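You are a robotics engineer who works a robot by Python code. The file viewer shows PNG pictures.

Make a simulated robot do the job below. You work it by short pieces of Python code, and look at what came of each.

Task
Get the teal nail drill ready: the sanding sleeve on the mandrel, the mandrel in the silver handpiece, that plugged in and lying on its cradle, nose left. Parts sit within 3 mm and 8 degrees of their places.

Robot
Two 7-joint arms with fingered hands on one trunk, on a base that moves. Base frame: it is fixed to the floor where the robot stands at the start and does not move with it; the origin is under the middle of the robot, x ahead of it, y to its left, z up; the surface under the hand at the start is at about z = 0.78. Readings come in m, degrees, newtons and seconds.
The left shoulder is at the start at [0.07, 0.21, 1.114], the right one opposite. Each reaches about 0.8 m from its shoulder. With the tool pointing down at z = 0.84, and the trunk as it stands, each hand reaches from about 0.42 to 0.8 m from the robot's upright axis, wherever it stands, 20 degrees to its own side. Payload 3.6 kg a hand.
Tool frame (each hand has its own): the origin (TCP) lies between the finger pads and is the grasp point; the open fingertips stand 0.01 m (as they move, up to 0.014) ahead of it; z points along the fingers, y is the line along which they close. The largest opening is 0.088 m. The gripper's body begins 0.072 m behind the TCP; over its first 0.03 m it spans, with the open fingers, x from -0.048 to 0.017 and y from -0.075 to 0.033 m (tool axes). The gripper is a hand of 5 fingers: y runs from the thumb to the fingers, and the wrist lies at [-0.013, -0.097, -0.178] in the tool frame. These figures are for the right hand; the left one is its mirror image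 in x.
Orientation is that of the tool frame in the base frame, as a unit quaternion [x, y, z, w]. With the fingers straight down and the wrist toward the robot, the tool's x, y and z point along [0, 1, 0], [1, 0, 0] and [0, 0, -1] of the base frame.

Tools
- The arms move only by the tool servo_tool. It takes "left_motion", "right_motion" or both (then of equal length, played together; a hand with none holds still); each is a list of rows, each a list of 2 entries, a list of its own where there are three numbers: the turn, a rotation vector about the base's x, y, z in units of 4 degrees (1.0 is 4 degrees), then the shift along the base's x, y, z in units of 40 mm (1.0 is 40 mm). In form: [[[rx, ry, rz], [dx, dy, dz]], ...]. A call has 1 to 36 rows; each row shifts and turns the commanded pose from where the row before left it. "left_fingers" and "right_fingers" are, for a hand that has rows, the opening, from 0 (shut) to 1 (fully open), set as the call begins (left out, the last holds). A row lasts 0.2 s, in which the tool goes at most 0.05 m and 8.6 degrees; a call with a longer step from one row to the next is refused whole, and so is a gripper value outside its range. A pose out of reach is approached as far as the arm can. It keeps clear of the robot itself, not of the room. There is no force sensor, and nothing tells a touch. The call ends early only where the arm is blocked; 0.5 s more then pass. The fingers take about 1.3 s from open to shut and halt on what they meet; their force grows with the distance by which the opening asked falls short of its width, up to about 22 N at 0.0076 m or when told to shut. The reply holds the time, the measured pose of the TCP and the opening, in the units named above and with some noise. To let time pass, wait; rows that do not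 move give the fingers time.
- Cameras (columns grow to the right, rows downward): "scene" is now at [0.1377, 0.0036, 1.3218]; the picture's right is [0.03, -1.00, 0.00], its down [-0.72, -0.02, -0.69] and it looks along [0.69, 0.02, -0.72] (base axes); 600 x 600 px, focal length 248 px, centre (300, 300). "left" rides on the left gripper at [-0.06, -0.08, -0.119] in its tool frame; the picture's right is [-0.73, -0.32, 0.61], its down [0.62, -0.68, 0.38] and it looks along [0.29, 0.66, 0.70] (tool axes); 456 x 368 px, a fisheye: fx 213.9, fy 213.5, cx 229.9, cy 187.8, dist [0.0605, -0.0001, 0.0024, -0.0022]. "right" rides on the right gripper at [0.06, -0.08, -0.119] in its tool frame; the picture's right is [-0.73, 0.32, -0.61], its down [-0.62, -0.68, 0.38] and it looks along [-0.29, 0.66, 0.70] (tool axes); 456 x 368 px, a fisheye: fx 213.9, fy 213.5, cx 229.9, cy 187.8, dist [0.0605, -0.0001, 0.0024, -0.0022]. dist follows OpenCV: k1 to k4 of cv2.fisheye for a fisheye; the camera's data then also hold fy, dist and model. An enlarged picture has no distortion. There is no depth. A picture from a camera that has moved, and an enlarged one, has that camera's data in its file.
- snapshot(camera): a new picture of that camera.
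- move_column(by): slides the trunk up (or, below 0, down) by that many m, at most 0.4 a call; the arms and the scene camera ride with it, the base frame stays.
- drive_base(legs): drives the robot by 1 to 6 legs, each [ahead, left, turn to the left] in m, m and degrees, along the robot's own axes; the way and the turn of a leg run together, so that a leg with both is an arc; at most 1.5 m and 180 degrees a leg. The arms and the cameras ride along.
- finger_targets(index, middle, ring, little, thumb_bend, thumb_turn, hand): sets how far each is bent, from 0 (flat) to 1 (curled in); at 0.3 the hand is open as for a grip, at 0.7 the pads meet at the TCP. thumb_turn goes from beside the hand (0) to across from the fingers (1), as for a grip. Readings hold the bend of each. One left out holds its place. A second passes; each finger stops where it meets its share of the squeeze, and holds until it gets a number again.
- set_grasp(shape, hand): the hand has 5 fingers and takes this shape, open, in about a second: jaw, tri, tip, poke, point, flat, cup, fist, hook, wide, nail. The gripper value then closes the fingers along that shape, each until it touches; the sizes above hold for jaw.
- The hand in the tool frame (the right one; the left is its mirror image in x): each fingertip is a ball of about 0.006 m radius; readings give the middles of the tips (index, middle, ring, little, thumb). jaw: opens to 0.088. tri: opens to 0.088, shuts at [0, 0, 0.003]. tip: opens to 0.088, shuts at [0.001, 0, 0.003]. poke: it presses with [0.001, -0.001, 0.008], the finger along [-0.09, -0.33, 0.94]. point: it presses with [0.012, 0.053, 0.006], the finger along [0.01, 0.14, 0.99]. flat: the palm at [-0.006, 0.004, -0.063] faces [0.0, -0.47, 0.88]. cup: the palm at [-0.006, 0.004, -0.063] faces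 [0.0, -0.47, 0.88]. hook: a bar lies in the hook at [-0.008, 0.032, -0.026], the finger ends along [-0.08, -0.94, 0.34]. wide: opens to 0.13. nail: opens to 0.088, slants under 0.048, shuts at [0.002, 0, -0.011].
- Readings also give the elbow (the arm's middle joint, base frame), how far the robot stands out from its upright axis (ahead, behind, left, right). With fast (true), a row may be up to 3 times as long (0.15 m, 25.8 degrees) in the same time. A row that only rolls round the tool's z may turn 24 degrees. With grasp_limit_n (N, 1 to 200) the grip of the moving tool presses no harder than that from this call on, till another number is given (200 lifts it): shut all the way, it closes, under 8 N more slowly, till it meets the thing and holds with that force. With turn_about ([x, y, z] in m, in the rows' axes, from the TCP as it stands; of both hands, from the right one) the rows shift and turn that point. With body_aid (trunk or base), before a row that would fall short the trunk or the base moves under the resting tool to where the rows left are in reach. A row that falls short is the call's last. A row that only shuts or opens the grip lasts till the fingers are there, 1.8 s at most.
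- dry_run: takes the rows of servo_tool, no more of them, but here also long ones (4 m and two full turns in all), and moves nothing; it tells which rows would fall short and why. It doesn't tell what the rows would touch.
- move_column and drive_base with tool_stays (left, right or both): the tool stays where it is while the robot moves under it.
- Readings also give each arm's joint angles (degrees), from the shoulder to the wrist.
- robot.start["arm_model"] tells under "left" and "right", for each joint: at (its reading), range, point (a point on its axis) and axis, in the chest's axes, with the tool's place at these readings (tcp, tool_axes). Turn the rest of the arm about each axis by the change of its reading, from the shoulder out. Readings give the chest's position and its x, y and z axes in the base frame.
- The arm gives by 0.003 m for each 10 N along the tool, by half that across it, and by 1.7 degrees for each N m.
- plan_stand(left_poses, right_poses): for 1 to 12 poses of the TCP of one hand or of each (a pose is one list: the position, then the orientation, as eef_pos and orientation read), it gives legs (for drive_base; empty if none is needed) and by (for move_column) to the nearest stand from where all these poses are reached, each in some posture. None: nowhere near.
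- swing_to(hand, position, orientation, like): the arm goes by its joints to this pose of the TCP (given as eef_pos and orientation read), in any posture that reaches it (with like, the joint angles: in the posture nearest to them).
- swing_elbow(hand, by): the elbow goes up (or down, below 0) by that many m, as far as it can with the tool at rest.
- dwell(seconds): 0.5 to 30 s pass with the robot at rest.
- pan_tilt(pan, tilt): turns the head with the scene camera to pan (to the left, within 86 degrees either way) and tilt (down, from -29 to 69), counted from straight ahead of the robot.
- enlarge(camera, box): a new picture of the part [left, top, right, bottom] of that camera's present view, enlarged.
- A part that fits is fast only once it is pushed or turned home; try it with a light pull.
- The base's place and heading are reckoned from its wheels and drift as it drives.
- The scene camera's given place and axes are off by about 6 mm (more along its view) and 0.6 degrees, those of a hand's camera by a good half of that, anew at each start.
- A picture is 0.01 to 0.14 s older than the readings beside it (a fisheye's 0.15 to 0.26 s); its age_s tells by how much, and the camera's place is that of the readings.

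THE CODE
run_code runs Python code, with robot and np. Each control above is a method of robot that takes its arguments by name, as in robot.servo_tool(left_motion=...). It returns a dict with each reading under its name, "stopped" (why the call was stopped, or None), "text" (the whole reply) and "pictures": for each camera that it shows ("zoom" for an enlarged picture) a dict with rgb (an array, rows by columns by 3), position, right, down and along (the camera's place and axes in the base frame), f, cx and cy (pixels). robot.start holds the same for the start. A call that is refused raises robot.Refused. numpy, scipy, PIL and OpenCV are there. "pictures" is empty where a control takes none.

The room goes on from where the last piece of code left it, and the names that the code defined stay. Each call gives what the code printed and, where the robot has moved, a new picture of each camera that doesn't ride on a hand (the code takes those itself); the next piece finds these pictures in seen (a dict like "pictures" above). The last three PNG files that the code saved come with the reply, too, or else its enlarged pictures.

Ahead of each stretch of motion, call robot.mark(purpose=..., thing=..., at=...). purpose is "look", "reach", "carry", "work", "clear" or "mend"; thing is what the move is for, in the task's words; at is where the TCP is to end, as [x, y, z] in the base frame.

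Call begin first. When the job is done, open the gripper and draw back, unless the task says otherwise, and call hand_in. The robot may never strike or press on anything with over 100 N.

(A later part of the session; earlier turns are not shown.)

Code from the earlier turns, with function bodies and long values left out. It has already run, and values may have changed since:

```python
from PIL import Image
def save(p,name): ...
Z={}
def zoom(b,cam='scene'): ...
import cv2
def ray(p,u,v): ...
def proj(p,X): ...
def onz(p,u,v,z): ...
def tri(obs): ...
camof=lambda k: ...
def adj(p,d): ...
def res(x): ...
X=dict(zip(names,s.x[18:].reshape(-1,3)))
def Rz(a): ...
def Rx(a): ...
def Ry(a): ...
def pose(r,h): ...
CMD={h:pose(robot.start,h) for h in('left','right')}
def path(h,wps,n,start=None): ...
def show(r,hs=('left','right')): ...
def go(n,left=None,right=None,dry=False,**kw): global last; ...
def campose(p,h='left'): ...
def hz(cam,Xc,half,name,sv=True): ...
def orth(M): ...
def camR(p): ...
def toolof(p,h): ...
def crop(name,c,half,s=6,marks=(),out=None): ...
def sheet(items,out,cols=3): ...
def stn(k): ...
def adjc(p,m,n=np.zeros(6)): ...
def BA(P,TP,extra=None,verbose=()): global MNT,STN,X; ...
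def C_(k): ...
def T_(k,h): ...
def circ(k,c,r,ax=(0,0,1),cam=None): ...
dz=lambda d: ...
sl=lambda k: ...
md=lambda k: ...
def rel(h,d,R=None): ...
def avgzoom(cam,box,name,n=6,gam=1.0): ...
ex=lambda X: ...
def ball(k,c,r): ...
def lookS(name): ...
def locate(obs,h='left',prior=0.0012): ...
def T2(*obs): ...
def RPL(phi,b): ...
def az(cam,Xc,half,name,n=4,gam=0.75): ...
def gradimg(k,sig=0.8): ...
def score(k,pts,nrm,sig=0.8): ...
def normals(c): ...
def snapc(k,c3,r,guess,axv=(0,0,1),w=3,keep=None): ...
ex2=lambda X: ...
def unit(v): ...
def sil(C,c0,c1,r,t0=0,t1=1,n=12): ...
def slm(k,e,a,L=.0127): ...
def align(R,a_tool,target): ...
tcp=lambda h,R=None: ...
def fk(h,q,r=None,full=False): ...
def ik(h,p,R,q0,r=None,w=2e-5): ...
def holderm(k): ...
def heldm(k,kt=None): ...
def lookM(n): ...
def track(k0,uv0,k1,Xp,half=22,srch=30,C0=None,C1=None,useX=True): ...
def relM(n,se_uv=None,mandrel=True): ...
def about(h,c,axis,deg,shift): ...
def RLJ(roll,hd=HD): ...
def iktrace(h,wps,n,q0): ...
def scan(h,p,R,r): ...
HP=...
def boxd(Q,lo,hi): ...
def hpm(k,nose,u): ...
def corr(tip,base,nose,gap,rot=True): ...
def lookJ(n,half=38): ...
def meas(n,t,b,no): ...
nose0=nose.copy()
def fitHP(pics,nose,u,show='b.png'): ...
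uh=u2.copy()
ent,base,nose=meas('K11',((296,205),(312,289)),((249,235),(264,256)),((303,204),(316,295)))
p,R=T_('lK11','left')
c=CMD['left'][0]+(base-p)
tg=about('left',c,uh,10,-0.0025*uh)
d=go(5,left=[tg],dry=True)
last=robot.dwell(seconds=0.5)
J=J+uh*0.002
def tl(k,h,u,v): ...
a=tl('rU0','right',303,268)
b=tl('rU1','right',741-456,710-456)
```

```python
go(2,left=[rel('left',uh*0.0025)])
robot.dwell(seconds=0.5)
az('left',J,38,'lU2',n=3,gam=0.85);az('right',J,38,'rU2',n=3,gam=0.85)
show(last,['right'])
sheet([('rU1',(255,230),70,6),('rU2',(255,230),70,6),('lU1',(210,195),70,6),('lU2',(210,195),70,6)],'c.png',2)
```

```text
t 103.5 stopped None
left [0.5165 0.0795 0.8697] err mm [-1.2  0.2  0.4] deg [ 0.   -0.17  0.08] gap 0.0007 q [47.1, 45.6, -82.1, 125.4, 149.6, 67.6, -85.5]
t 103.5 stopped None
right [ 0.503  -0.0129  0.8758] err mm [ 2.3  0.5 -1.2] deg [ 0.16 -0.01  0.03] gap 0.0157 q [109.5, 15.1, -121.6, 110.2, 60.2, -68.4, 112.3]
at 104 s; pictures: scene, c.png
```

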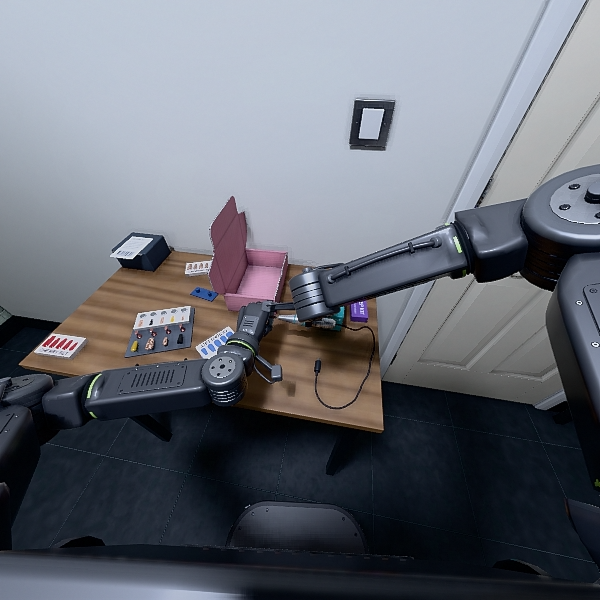

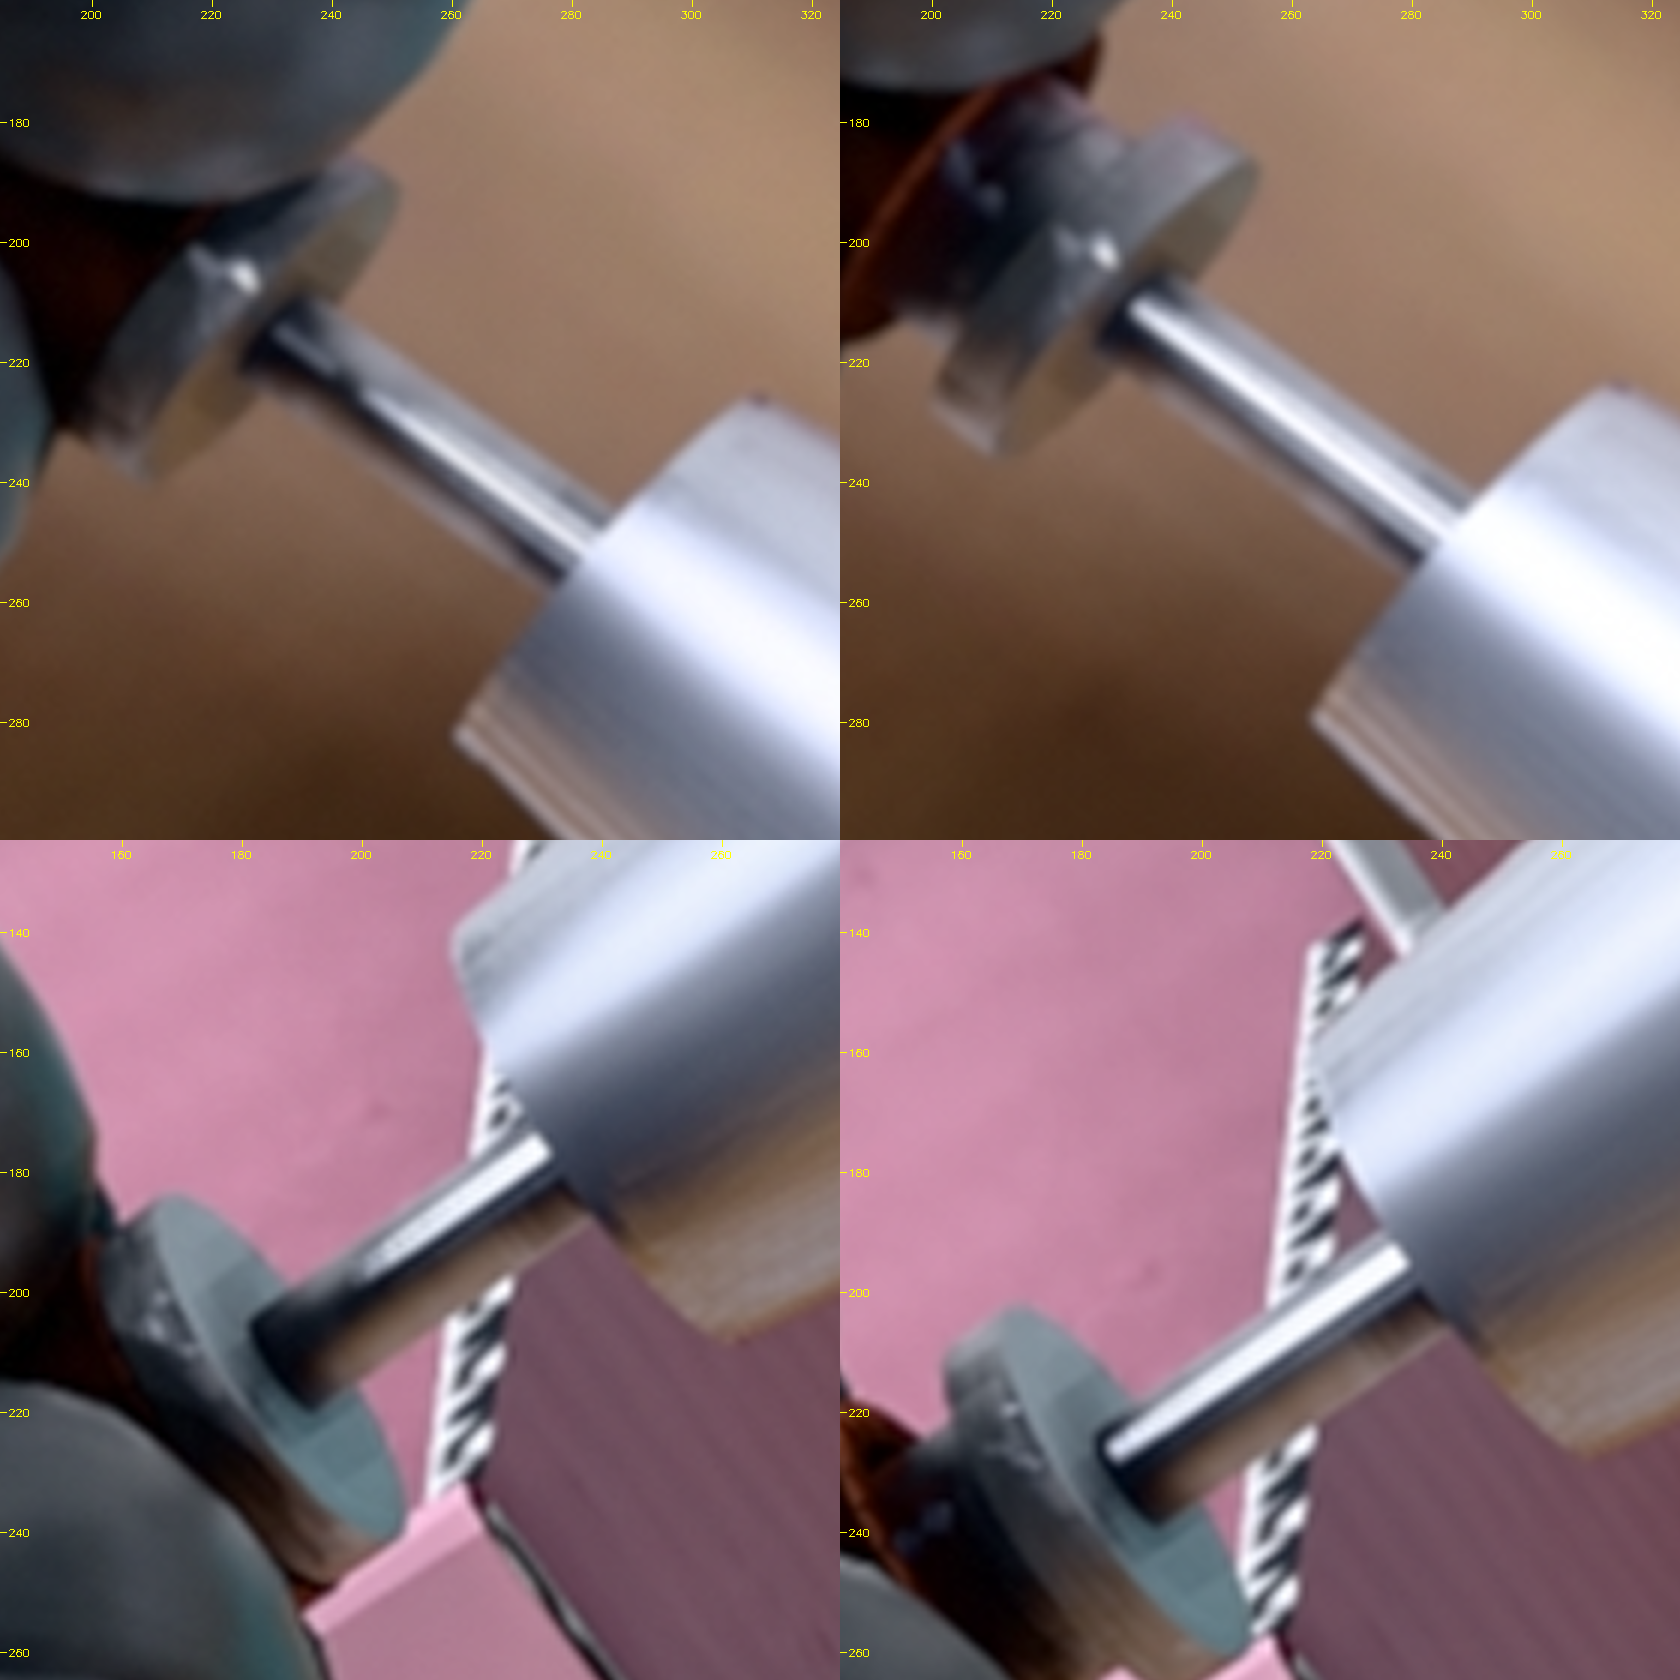

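```python
robot.mark(purpose='mend',thing='sanding sleeve (push home again)',at=list(CMD['left'][0]-uh*0.0065))
go(4,left=[rel('left',-uh*0.0105)])
robot.dwell(seconds=0.5)
az('left',J,38,'lU3',n=2,gam=0.85);az('right',J,38,'rU3',n=2,gam=0.85)
go(2,left=[rel('left',uh*0.0045)])
az('left',J,38,'lU4',n=3,gam=0.85);az('right',J,38,'rU4',n=3,gam=0.85)
show(last,['right'])
sheet([('rU3',(275,235),70,6),('rU4',(265,235),70,6),('lU3',(225,185),70,6),('lU4',(220,190),70,6)],'c.png',2)
```

```text
t 105.4 stopped None
left [0.5155 0.0706 0.8707] err mm [-1.   1.7  1.3] deg [-0.11 -0.26  0.12] gap 0.0006 q [47.0, 44.0, -82.2, 125.3, 149.7, 69.0, -86.4]
t 106.7 stopped None
left [0.5157 0.0728 0.871 ] err mm [-1.3 -0.5  1.7] deg [-0.15 -0.16  0.02] gap 0.0004 q [47.1, 44.6, -82.1, 125.3, 149.8, 68.3, -86.1]
t 106.7 stopped None
right [ 0.5021 -0.0141  0.8737] err mm [ 1.4 -0.7 -3.3] deg [ 0.08 -0.09 -0.06] gap 0.0161 q [109.5, 15.2, -121.6, 110.3, 60.2, -68.4, 112.4]
at 107 s; pictures: scene, c.png
```

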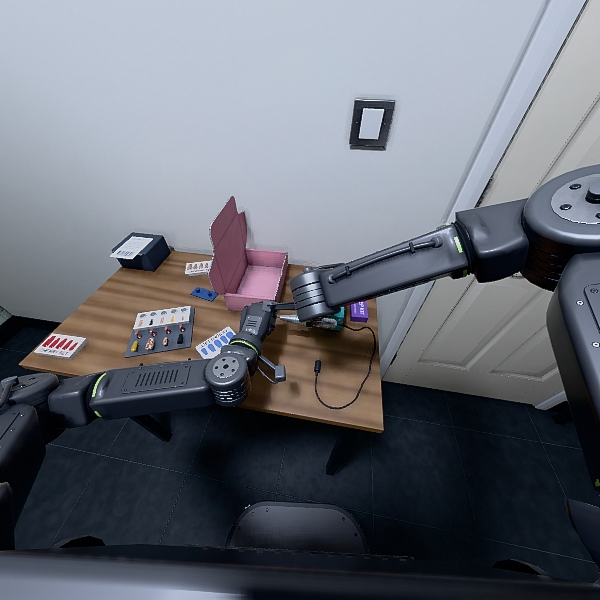

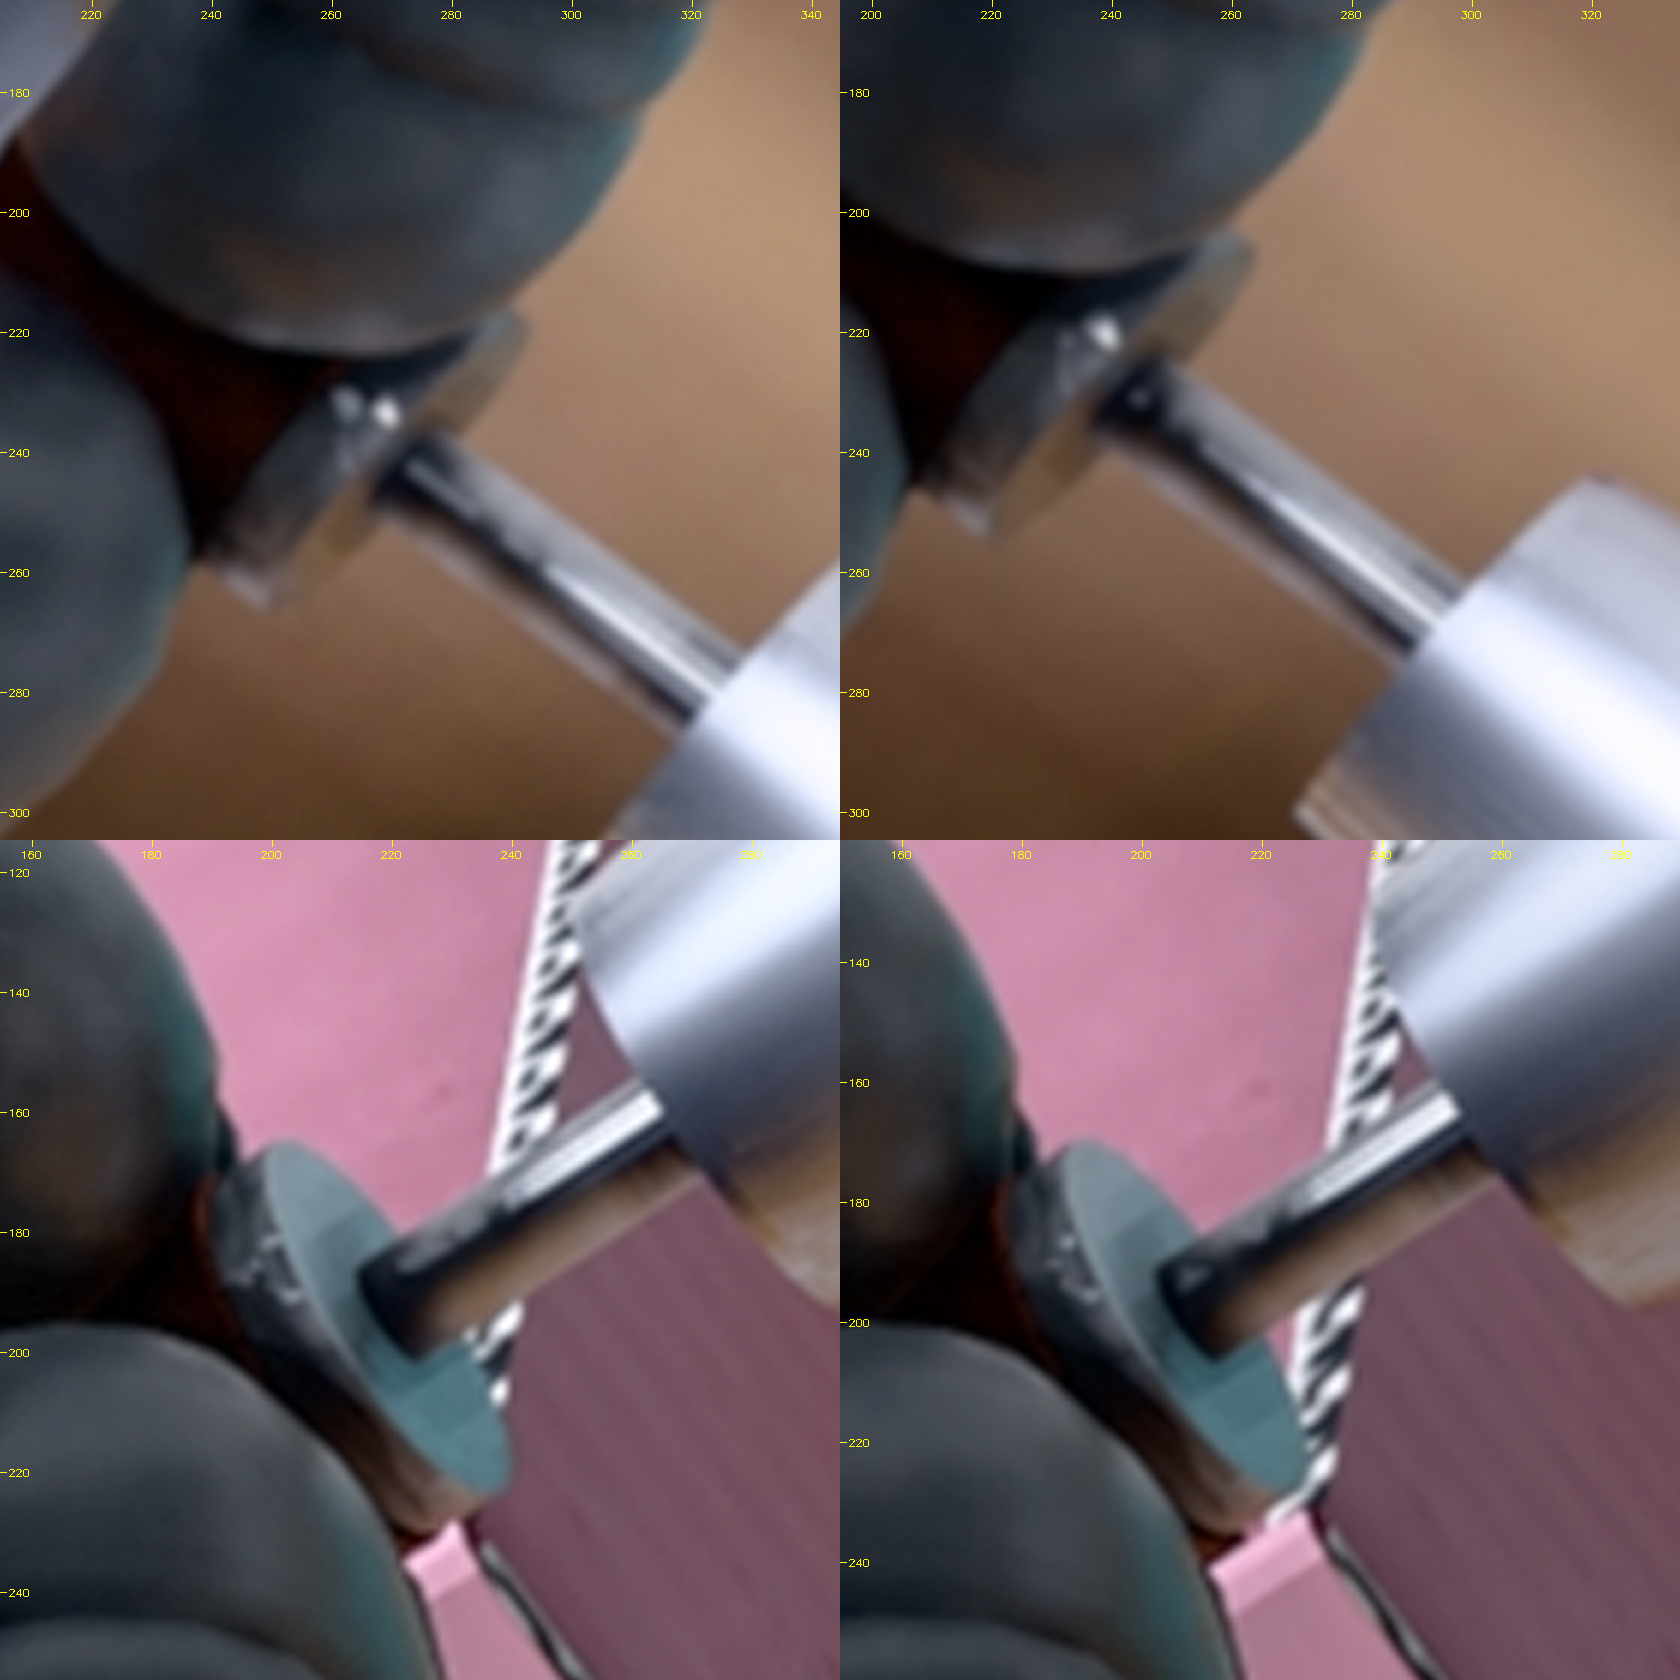

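```python
def rewarp(k,ref,h):
    a=Z[k];b=Z[ref]
    def M(z):
        f=z['full'];B=np.array([f['right'],f['down'],f['along']]);A=np.array([z['right'],z['down'],z['along']])
        K=np.array([[z['f'],0,z['cx']],[0,z.get('fy',z['f']),z['cy']],[0,0,1]])
        return K@A@B.T
    H=M(b)@np.linalg.inv(M(a))
    return cv2.warpPerspective(a['rgb'],H,(456,456),flags=cv2.INTER_CUBIC)
ks=['rK7','rK8','rK9','rK10','rK11','rK12','rU0','rU1','rU2','rU3','rU4']
W={k:rewarp(k,'rU0','right') for k in ks}
ang=np.degrees(np.arctan2(220,305))
rows=[]
for k in ks:
    Mx=cv2.getRotationMatrix2D((300,268),ang,5);Mx[:,2]+=np.array([1000-300,190-268])
    o=cv2.warpAffine(W[k],Mx,(1250,380),flags=cv2.INTER_CUBIC)[60:320].copy()
    st=Z[k]['st'];cv2.putText(o,k+' '+str(pose(st,'left')[0].round(4))+str(pose(st,'right')[0].round(4)),(5,15),0,0.55,(255,255,0),1)
    for x in range(0,1250,50):cv2.line(o,(x,250),(x,260),(255,255,0),1)
    rows.append(o)
Image.fromarray(np.vstack(rows[:6])).save('d.png');Image.fromarray(np.vstack(rows[6:])).save('e.png')
```

```text
at 107 s; pictures: d.png, e.png
```

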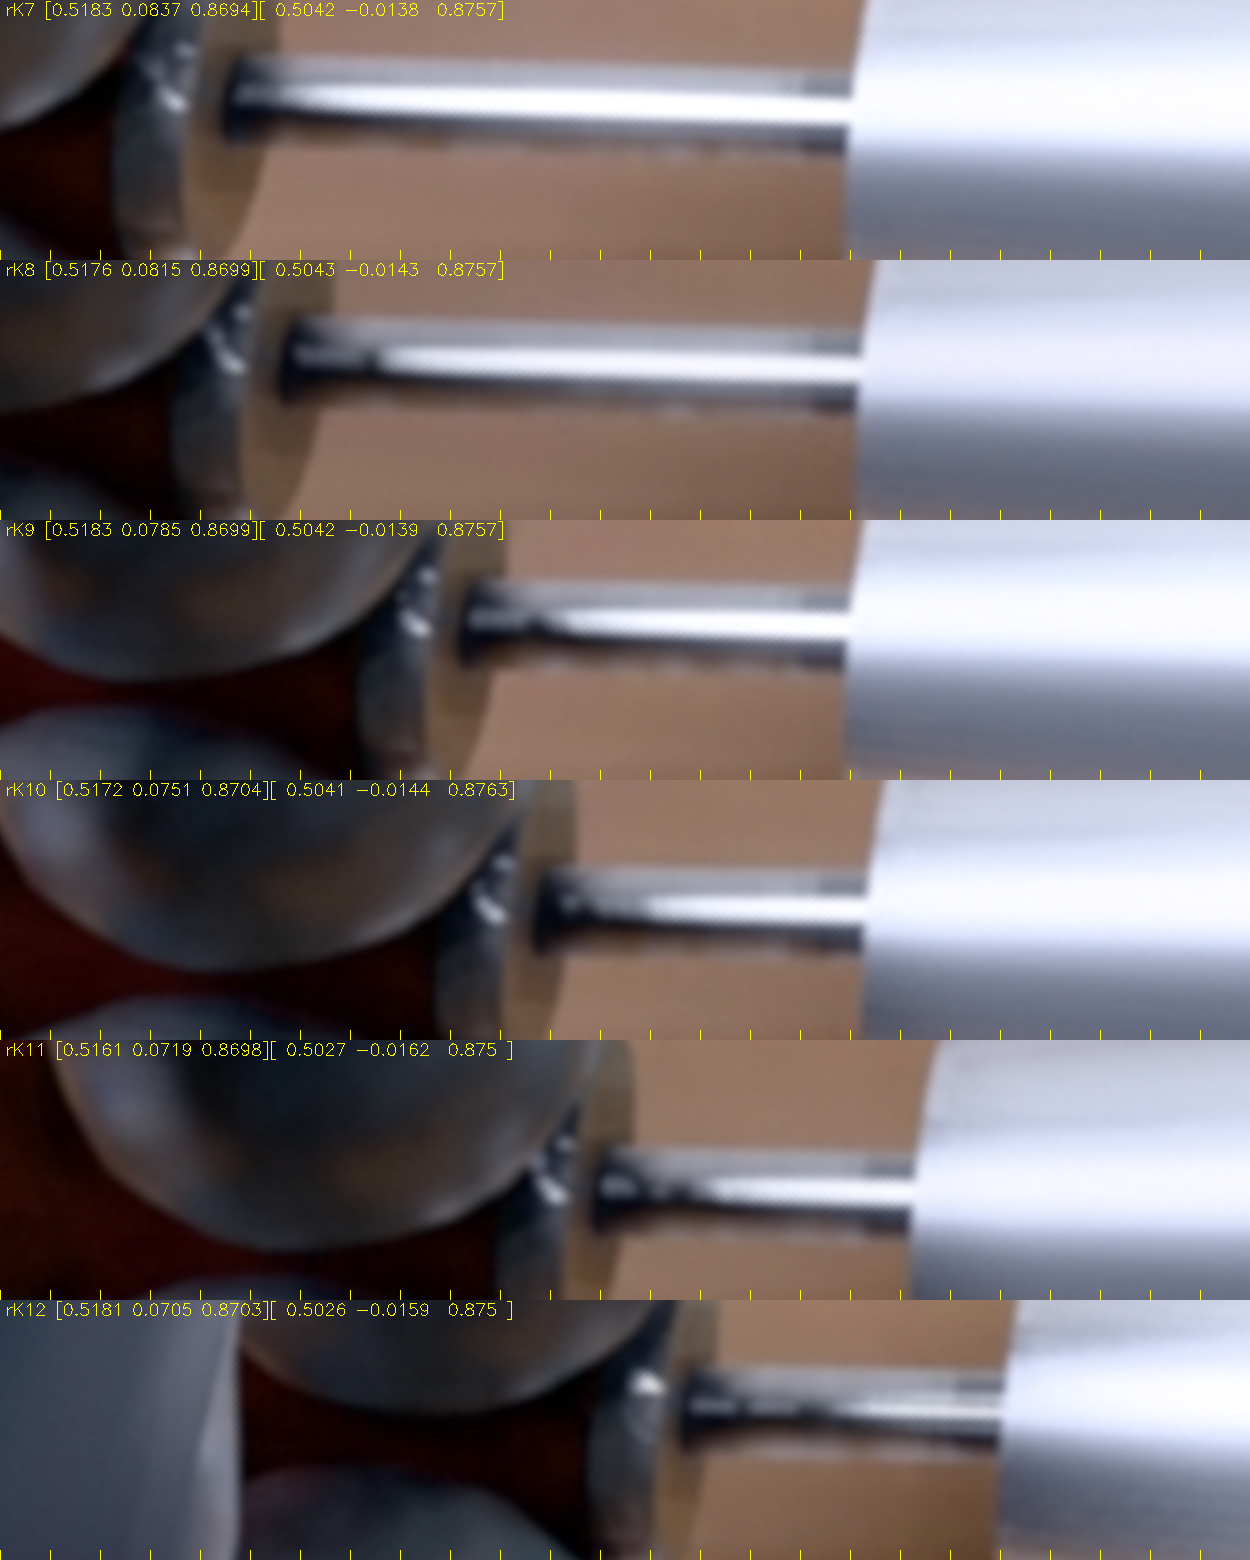

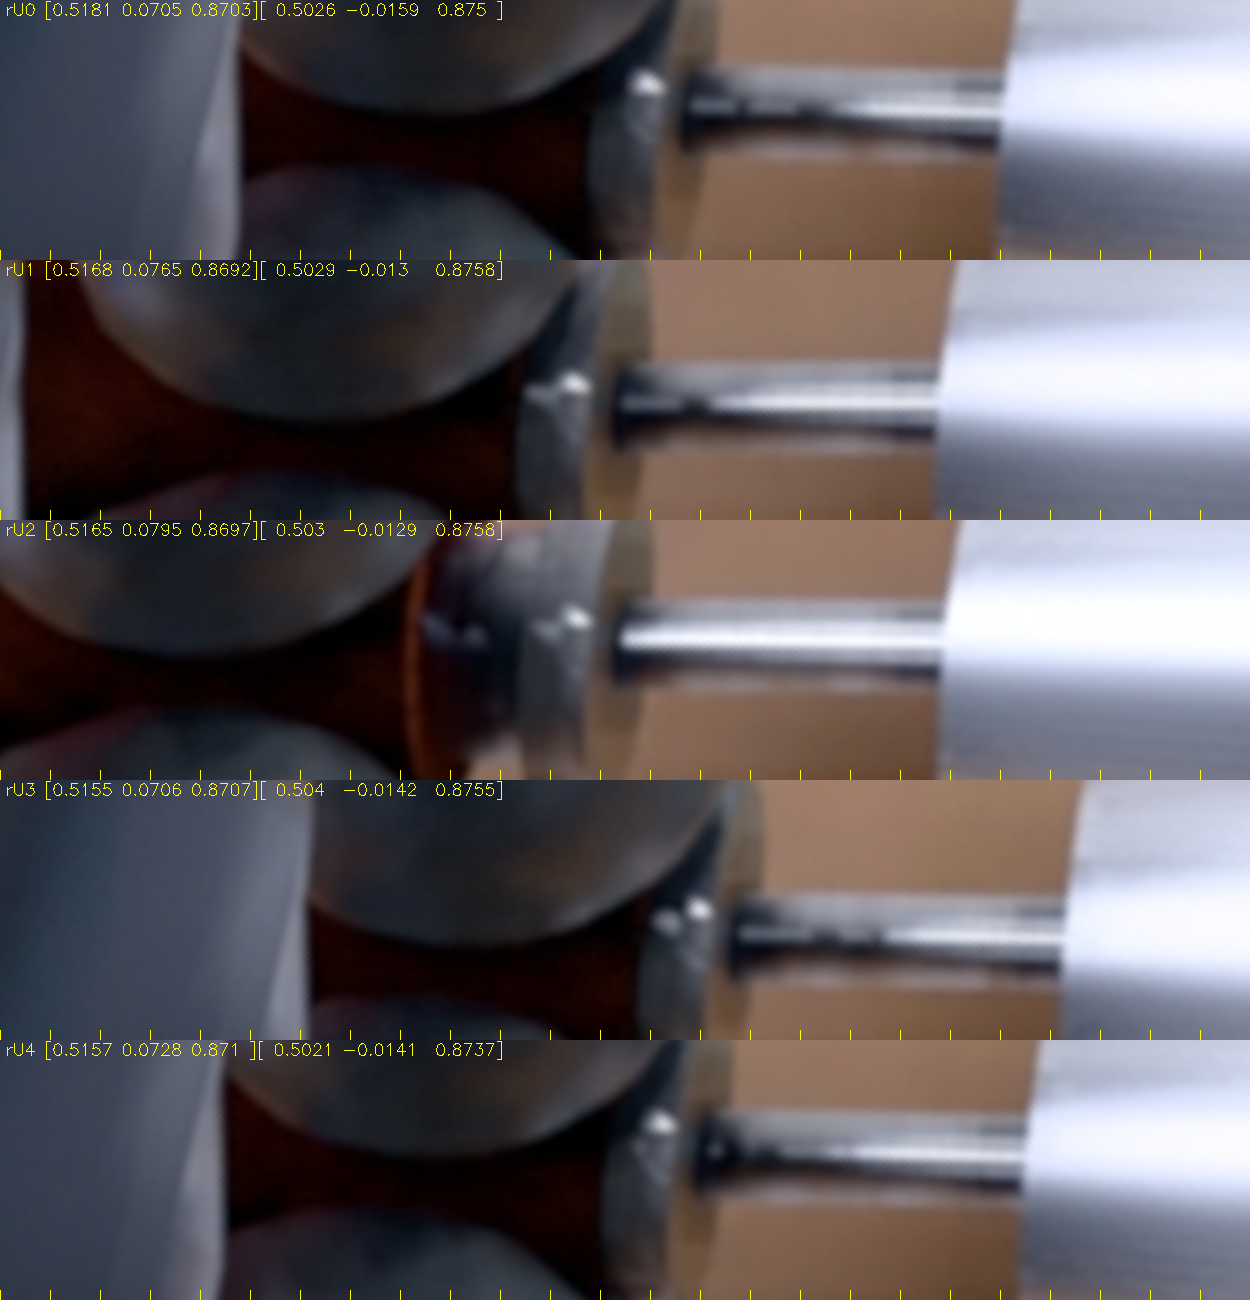

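```python
robot.mark(purpose='clear',thing='mandrel with sanding sleeve',at=list(CMD['left'][0]))
last=robot.set_grasp(shape='tip',hand='left');show(last,['left','right'])
print(last['left_fingertips'],last['left_bend'])
az('left',J,38,'lU5',n=3,gam=0.85);az('right',J,38,'rU5',n=3,gam=0.85)
sheet([('lU5',(228,228),228,2),('rU5',(228,228),228,2)],'a.png',2)
print(HP.shape,HP.min(0),HP.max(0))
```

```text
t 107.6 stopped None
left [0.5155 0.0723 0.8711] err mm [-1.5 -1.   1.8] deg [-0.15 -0.16  0.02] gap 0.0767 q [47.1, 44.5, -82.1, 125.3, 149.8, 68.4, -86.1]
right [ 0.5039 -0.0117  0.8751] err mm [ 3.2  1.7 -1.9] deg [ 0.16 -0.01 -0.06] gap 0.0163 q [109.5, 15.1, -121.6, 110.2, 60.2, -68.4, 112.4]
[[0.0001, 0.0479, 0.0019], [0.0073, -0.0025, -0.0406], [0.0218, -0.006, -0.0473], [0.0308, -0.0059, -0.055], [0.0002, -0.0479, 0.0022]] [0.33, 0.93, 0.96, 0.99, 0.34, 0.98]
(12, 3) [-0.075 -0.1   -0.178] [0.055 0.04  0.002]
at 109 s; pictures: scene, a.png
```

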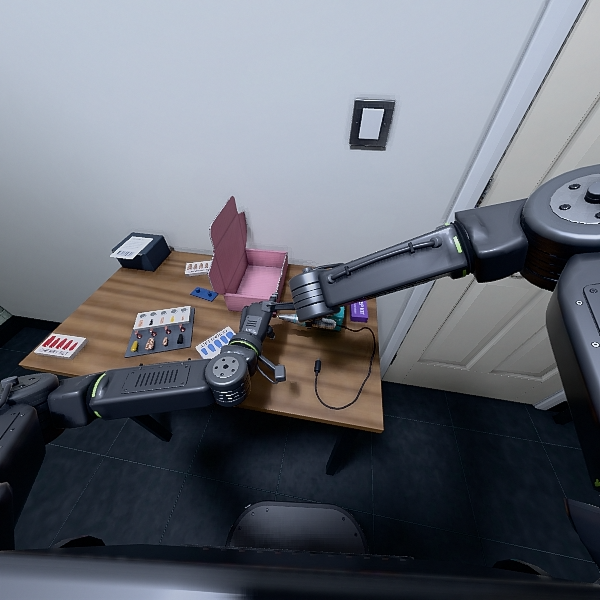

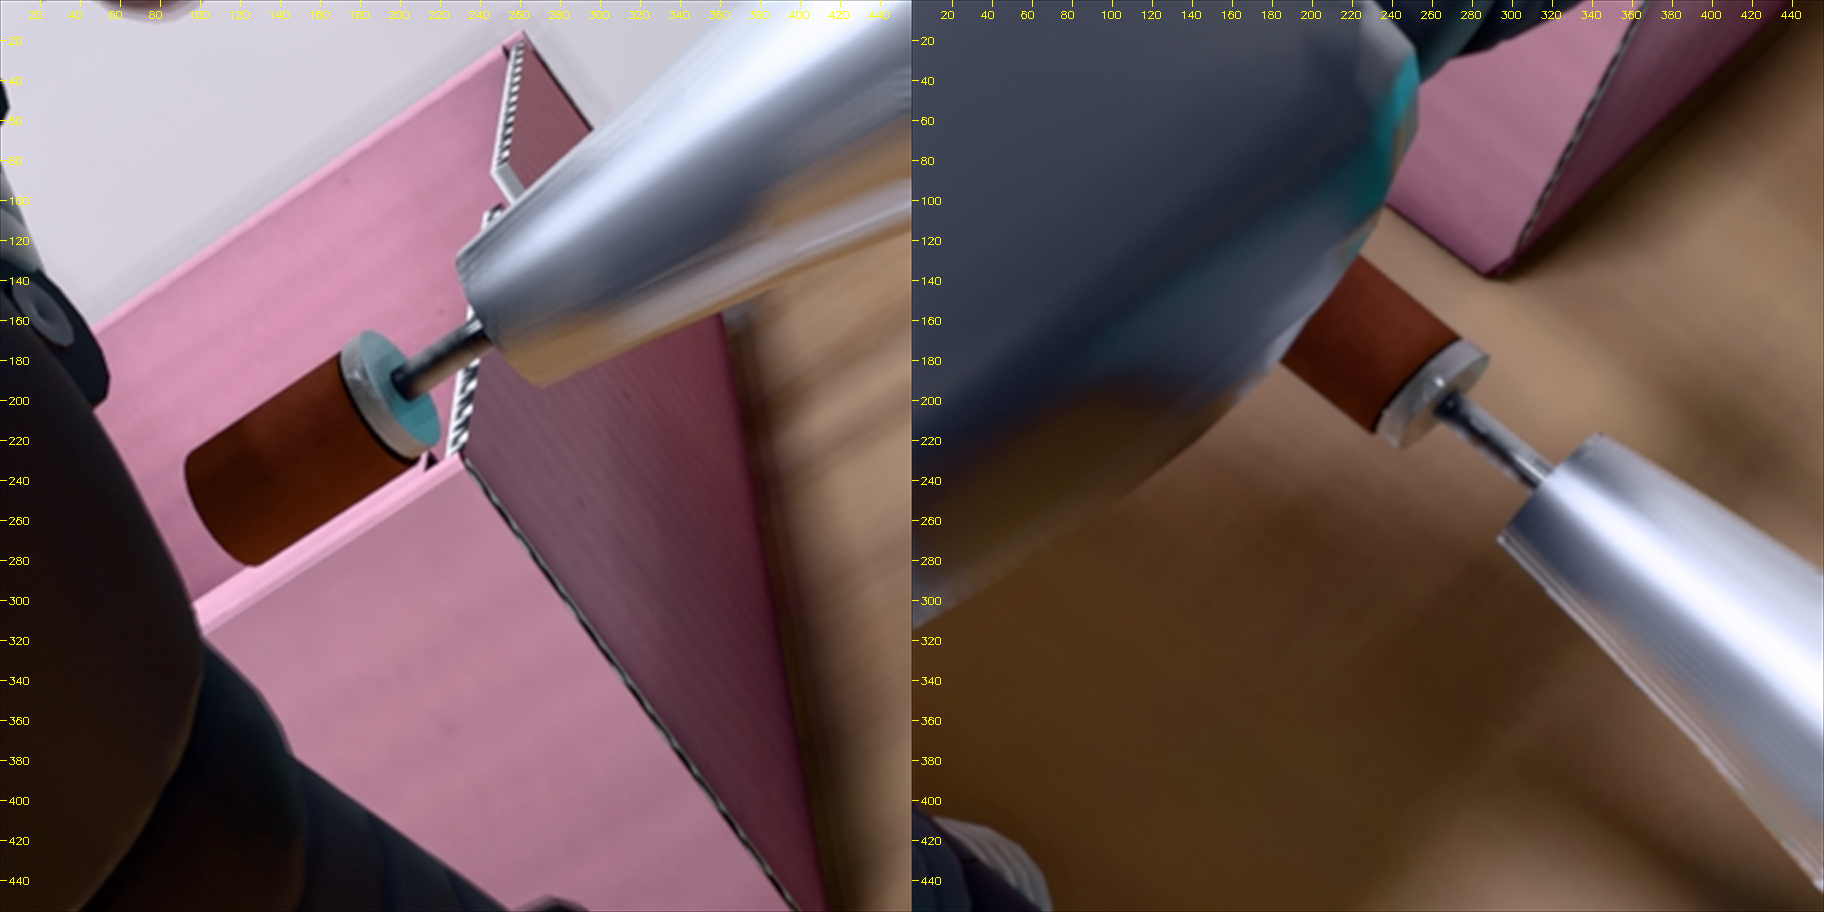

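```python
print({k:np.round(v,4) for k,v in X.items()})
az('scene',np.array([0.43,-0.035,0.787]),50,'sP0',n=4)
az('left',np.array([0.503,-0.01,0.873]),110,'lH5',n=3,gam=0.85)
az('right',np.array([0.503,-0.01,0.873]),110,'rH5',n=3,gam=0.85)
sheet([('lH5',(228,228),228,2),('rH5',(228,228),228,2)],'b.png',2)
Image.fromarray(np.hstack([Z['lH5']['full']['rgb'],Z['rH5']['full']['rgb']])).resize((1824,736),Image.BICUBIC).save('c.png')
crop('sP0',(300,300),300,2,out='d.png');None
```

```text
{'tb_bl': array([0.6751, 0.0049, 0.8395]), 'tb_br': array([ 0.6601, -0.112 ,  0.8395]), 'tb_fl': array([0.5595, 0.02  , 0.8395]), 'tb_fr': array([ 0.5445, -0.096 ,  0.8395]), 'socket': array([ 0.5458, -0.0662,  0.8095]), 'cL_b1': array([ 0.6325, -0.0112,  0.8628]), 'cL_b2': array([ 0.6304, -0.021 ,  0.8635]), 'cR_b1': array([ 0.6253, -0.065 ,  0.8629]), 'cR_b2': array([ 0.6235, -0.0745,  0.8634]), 'cL_f2': array([ 0.596 , -0.0165,  0.8644]), 'cR_f2': array([ 0.5888, -0.0694,  0.8643]), 'nose': array([0.5022, 0.1004, 0.793 ]), 'tail': array([ 0.4878, -0.0302,  0.7894]), 'pin': array([ 0.4563, -0.0364,  0.7864]), 'relief': array([ 0.4104, -0.0301,  0.7884]), 'mtop': array([0.6712, 0.3358, 0.8229]), 'stop': array([0.6537, 0.2951, 0.809 ]), 'pl1': array([0.6632, 0.358 , 0.7835]), 'pl2': array([0.6303, 0.286 , 0.7834]), 'pl3': array([0.6625, 0.2717, 0.7835]), 'pk_fr_top': array([0.5937, 0.0818, 0.844 ]), 'pk_br_top': array([0.8094, 0.0645, 0.844 ]), 'pk_fr_bot': array([0.5942, 0.0816, 0.7805]), 'pk_fl_bot': array([0.6049, 0.222 , 0.7805]), 'lid_fold_f': array([0.6182, 0.2199, 0.9781]), 'lid_ear': array([0.5676, 0.2253, 0.9496]), 'lid_top_f': array([0.6308, 0.2181, 1.0329]), 'lid_top_b': array([0.7949, 0.205 , 1.0315]), 'tray1': array([0.6091, 0.32  , 0.7834]), 'tray2': array([0.4788, 0.2877, 0.7834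]), 'pl4': array([0.6953, 0.3433, 0.7835]), 'mfl': array([0.6708, 0.3354, 0.8101]), 'mhole': array([0.6711, 0.3347, 0.7977]), 'q1': array([0.663 , 0.3525, 0.7835]), 'q2': array([0.6371, 0.2785, 0.7834]), 'q3': array([0.67  , 0.2669, 0.7835]), 'slv': array([0.6628, 0.2558, 0.7848]), 'mtop2': array([0.6753, 0.3287, 0.8229]), 'pegtop': array([0.6594, 0.2893, 0.8007]), 'mfl2': array([0.6745, 0.3294, 0.8099]), 'hold': array([0.6736, 0.3304, 0.7962]), 'pegb': array([0.6593, 0.2893, 0.7961]), 'q4': array([0.6961, 0.3409, 0.7834]), 'seQ': array([0.6619, 0.2947, 0.8515]), 'seS': array([0.6447, 0.3008, 0.8646]), 'cLfloor': array([ 0.619 , -0.0195,  0.8501]), 'cRfloor': array([ 0.6129, -0.0725,  0.8493])}
at 113 s; pictures: b.png, c.png, d.png
```

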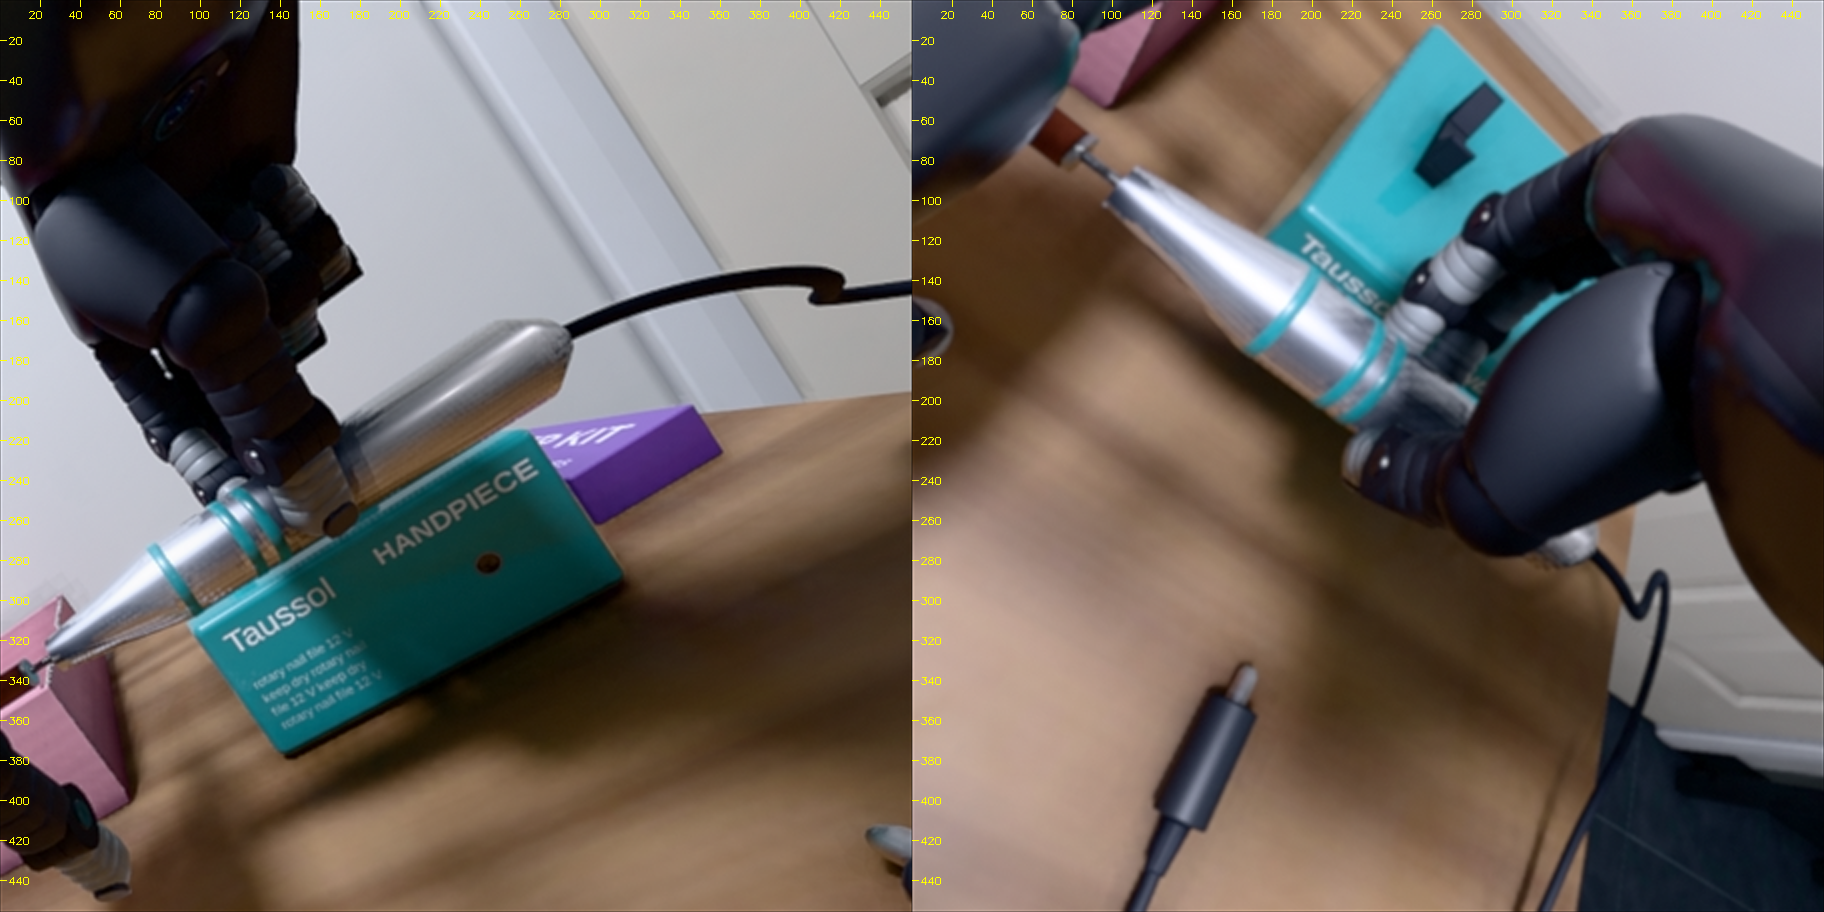

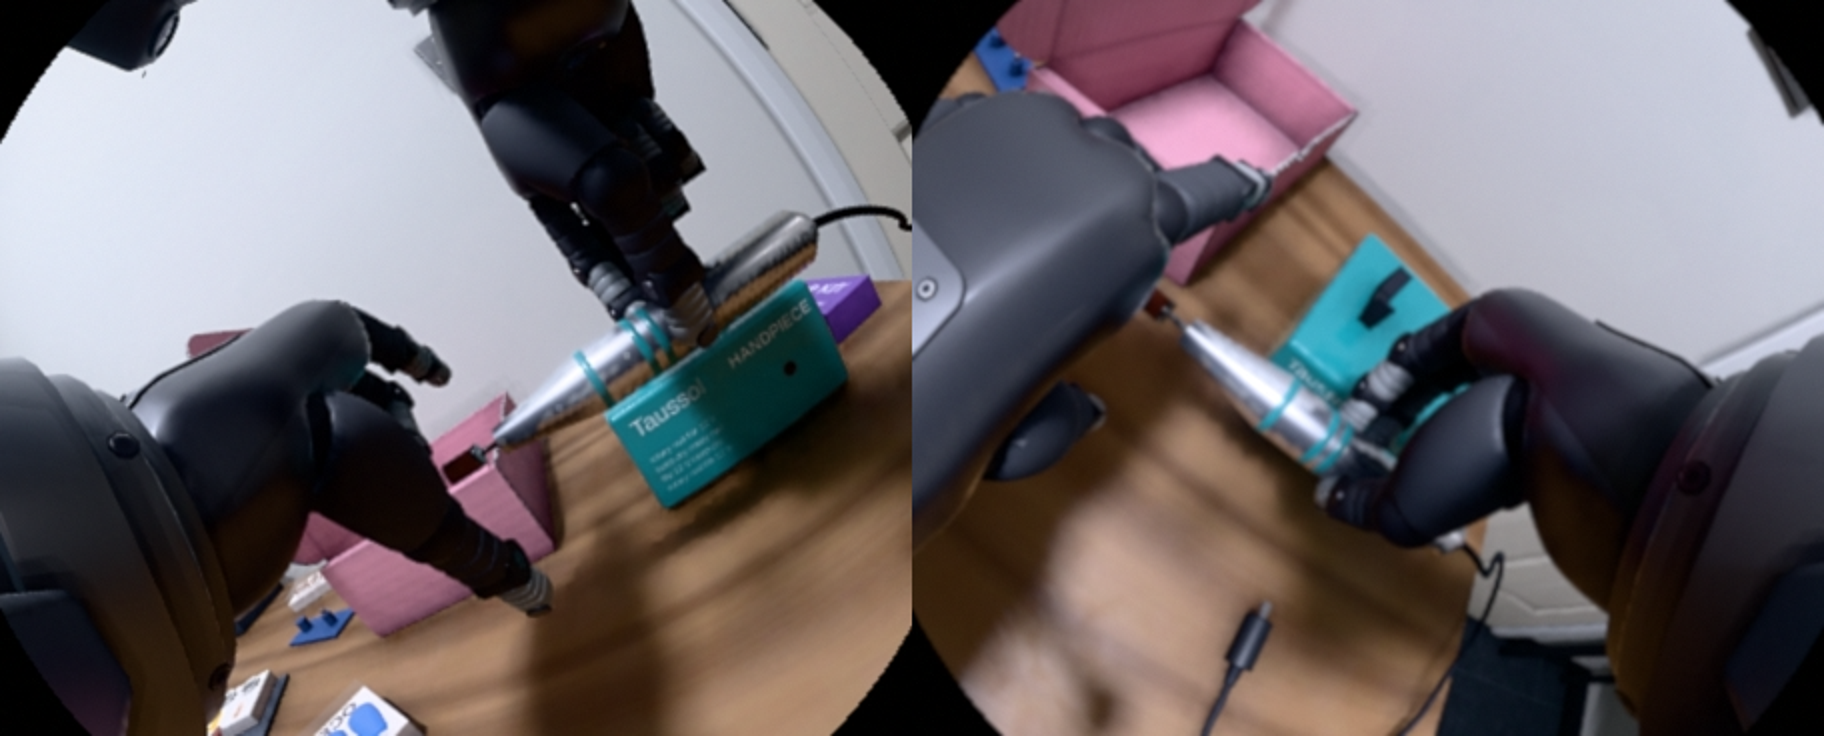

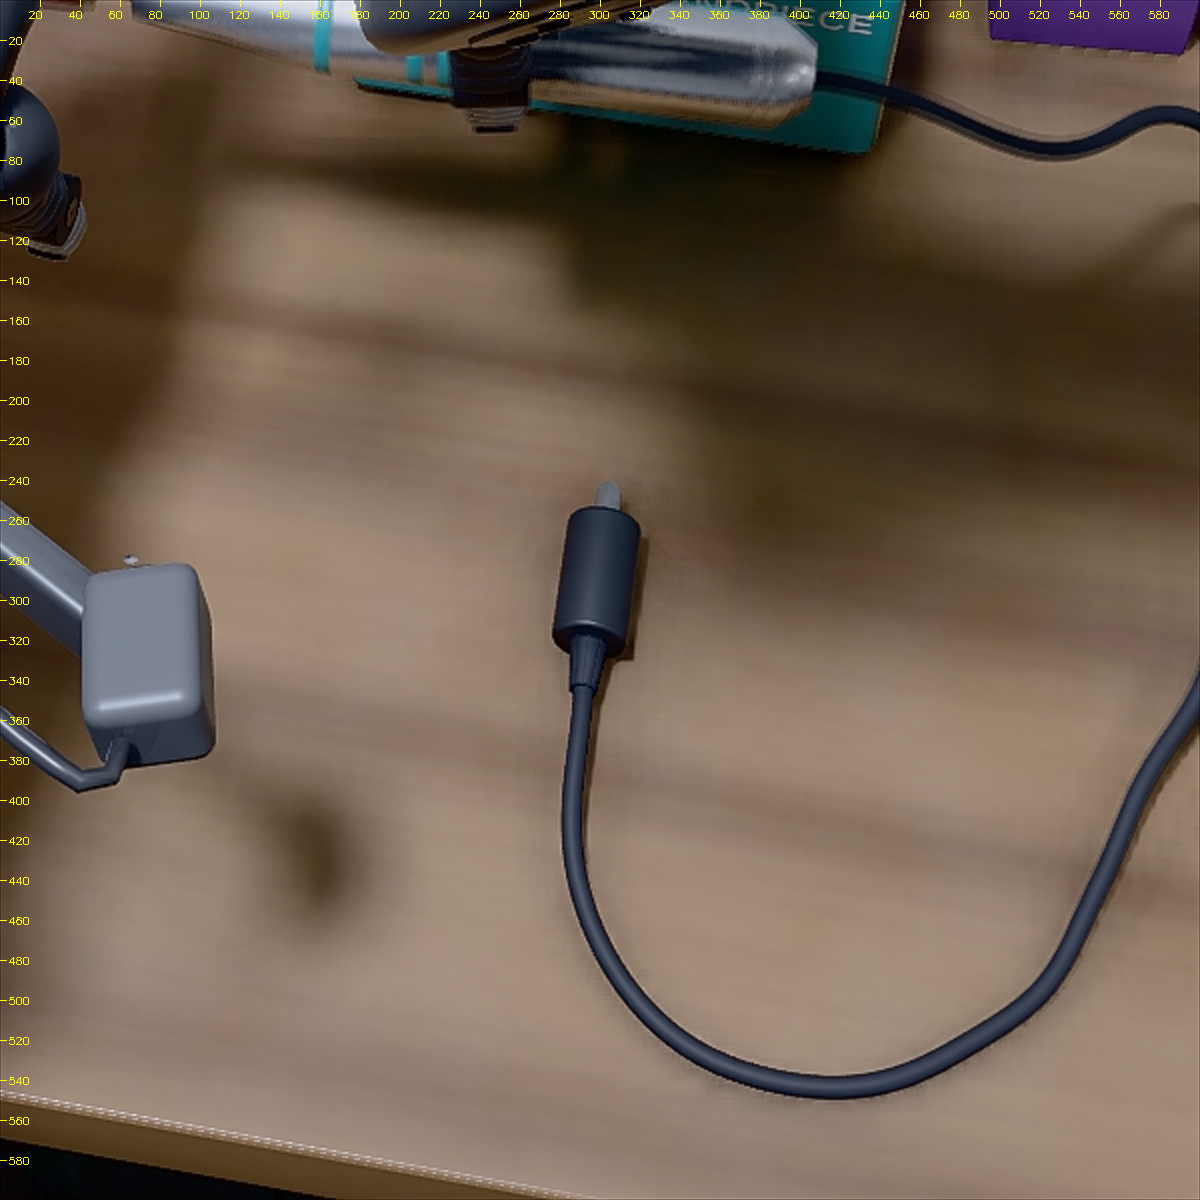

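```python
print('plug tip',T2(('sP0',304.5,241),('rH5',168,331)), 'relief',T2(('sP0',292,344),('rH5',120.5,435)))
for n,(u,v) in dict(tip=(304.5,241),relief=(292,344),rear=(294.5,321)).items():print(n,onz(C_('sP0'),u,v,0.7875))
for n,(u,v) in dict(tip=(168,331),relief=(120.5,435),rear=(134,409),front=(161.5,352)).items():print(n,onz(C_('rH5'),u,v,0.7875))
print('socket px',proj(C_('lH5'),X['socket']))
print('nose',T2(('lH5',24,326),('rH5',106,93)),'tail',T2(('lH5',284,167),('rH5',340,274)))
no=T2(('lH5',24,326),('rH5',106,93))[0];ta=T2(('lH5',284,167),('rH5',340,274))[0]
no,u_,x=fitHP(['lH5','rH5'],no,unit(no-ta),'b.png');print(no,u_,x,np.degrees(np.arctan2(u_[1],u_[0])))
p,R=T_('rH5','right');print(p,R.T@(no-p),R.T@u_)
```

```text
plug tip (array([ 0.4564, -0.0362,  0.7874]), [0.0002, 0.0002]) relief (array([ 0.4109, -0.0307,  0.7886]), [0.0003, 0.0003])
tip [ 0.4562 -0.0361  0.7875]
relief [ 0.4112 -0.0305  0.7875]
rear [ 0.4208 -0.0316  0.7875]
tip [ 0.4565 -0.0363  0.7875]
relief [ 0.4109 -0.0314  0.7875]
rear [ 0.421  -0.0333  0.7875]
front [ 0.4464 -0.0369  0.7875]
socket px [244.5755 284.9797]
nose (array([0.5102, 0.0597, 0.877 ]), [0.001, 0.001]) tail (array([ 0.4953, -0.0764,  0.8727]), [0.0002, 0.0002])
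[0.5111 0.0583 0.8755] [0.1303 0.9914 0.015 ] [ 1.0881  1.4936 -1.2905  1.2352  0.9711 -0.1792] 82.5139400748649
[ 0.5046 -0.0138  0.8766] [ 0.0724 -0.0025  0.0013] [ 0.9999  0.0068 -0.0123]
at 113 s; pictures: b.png
```

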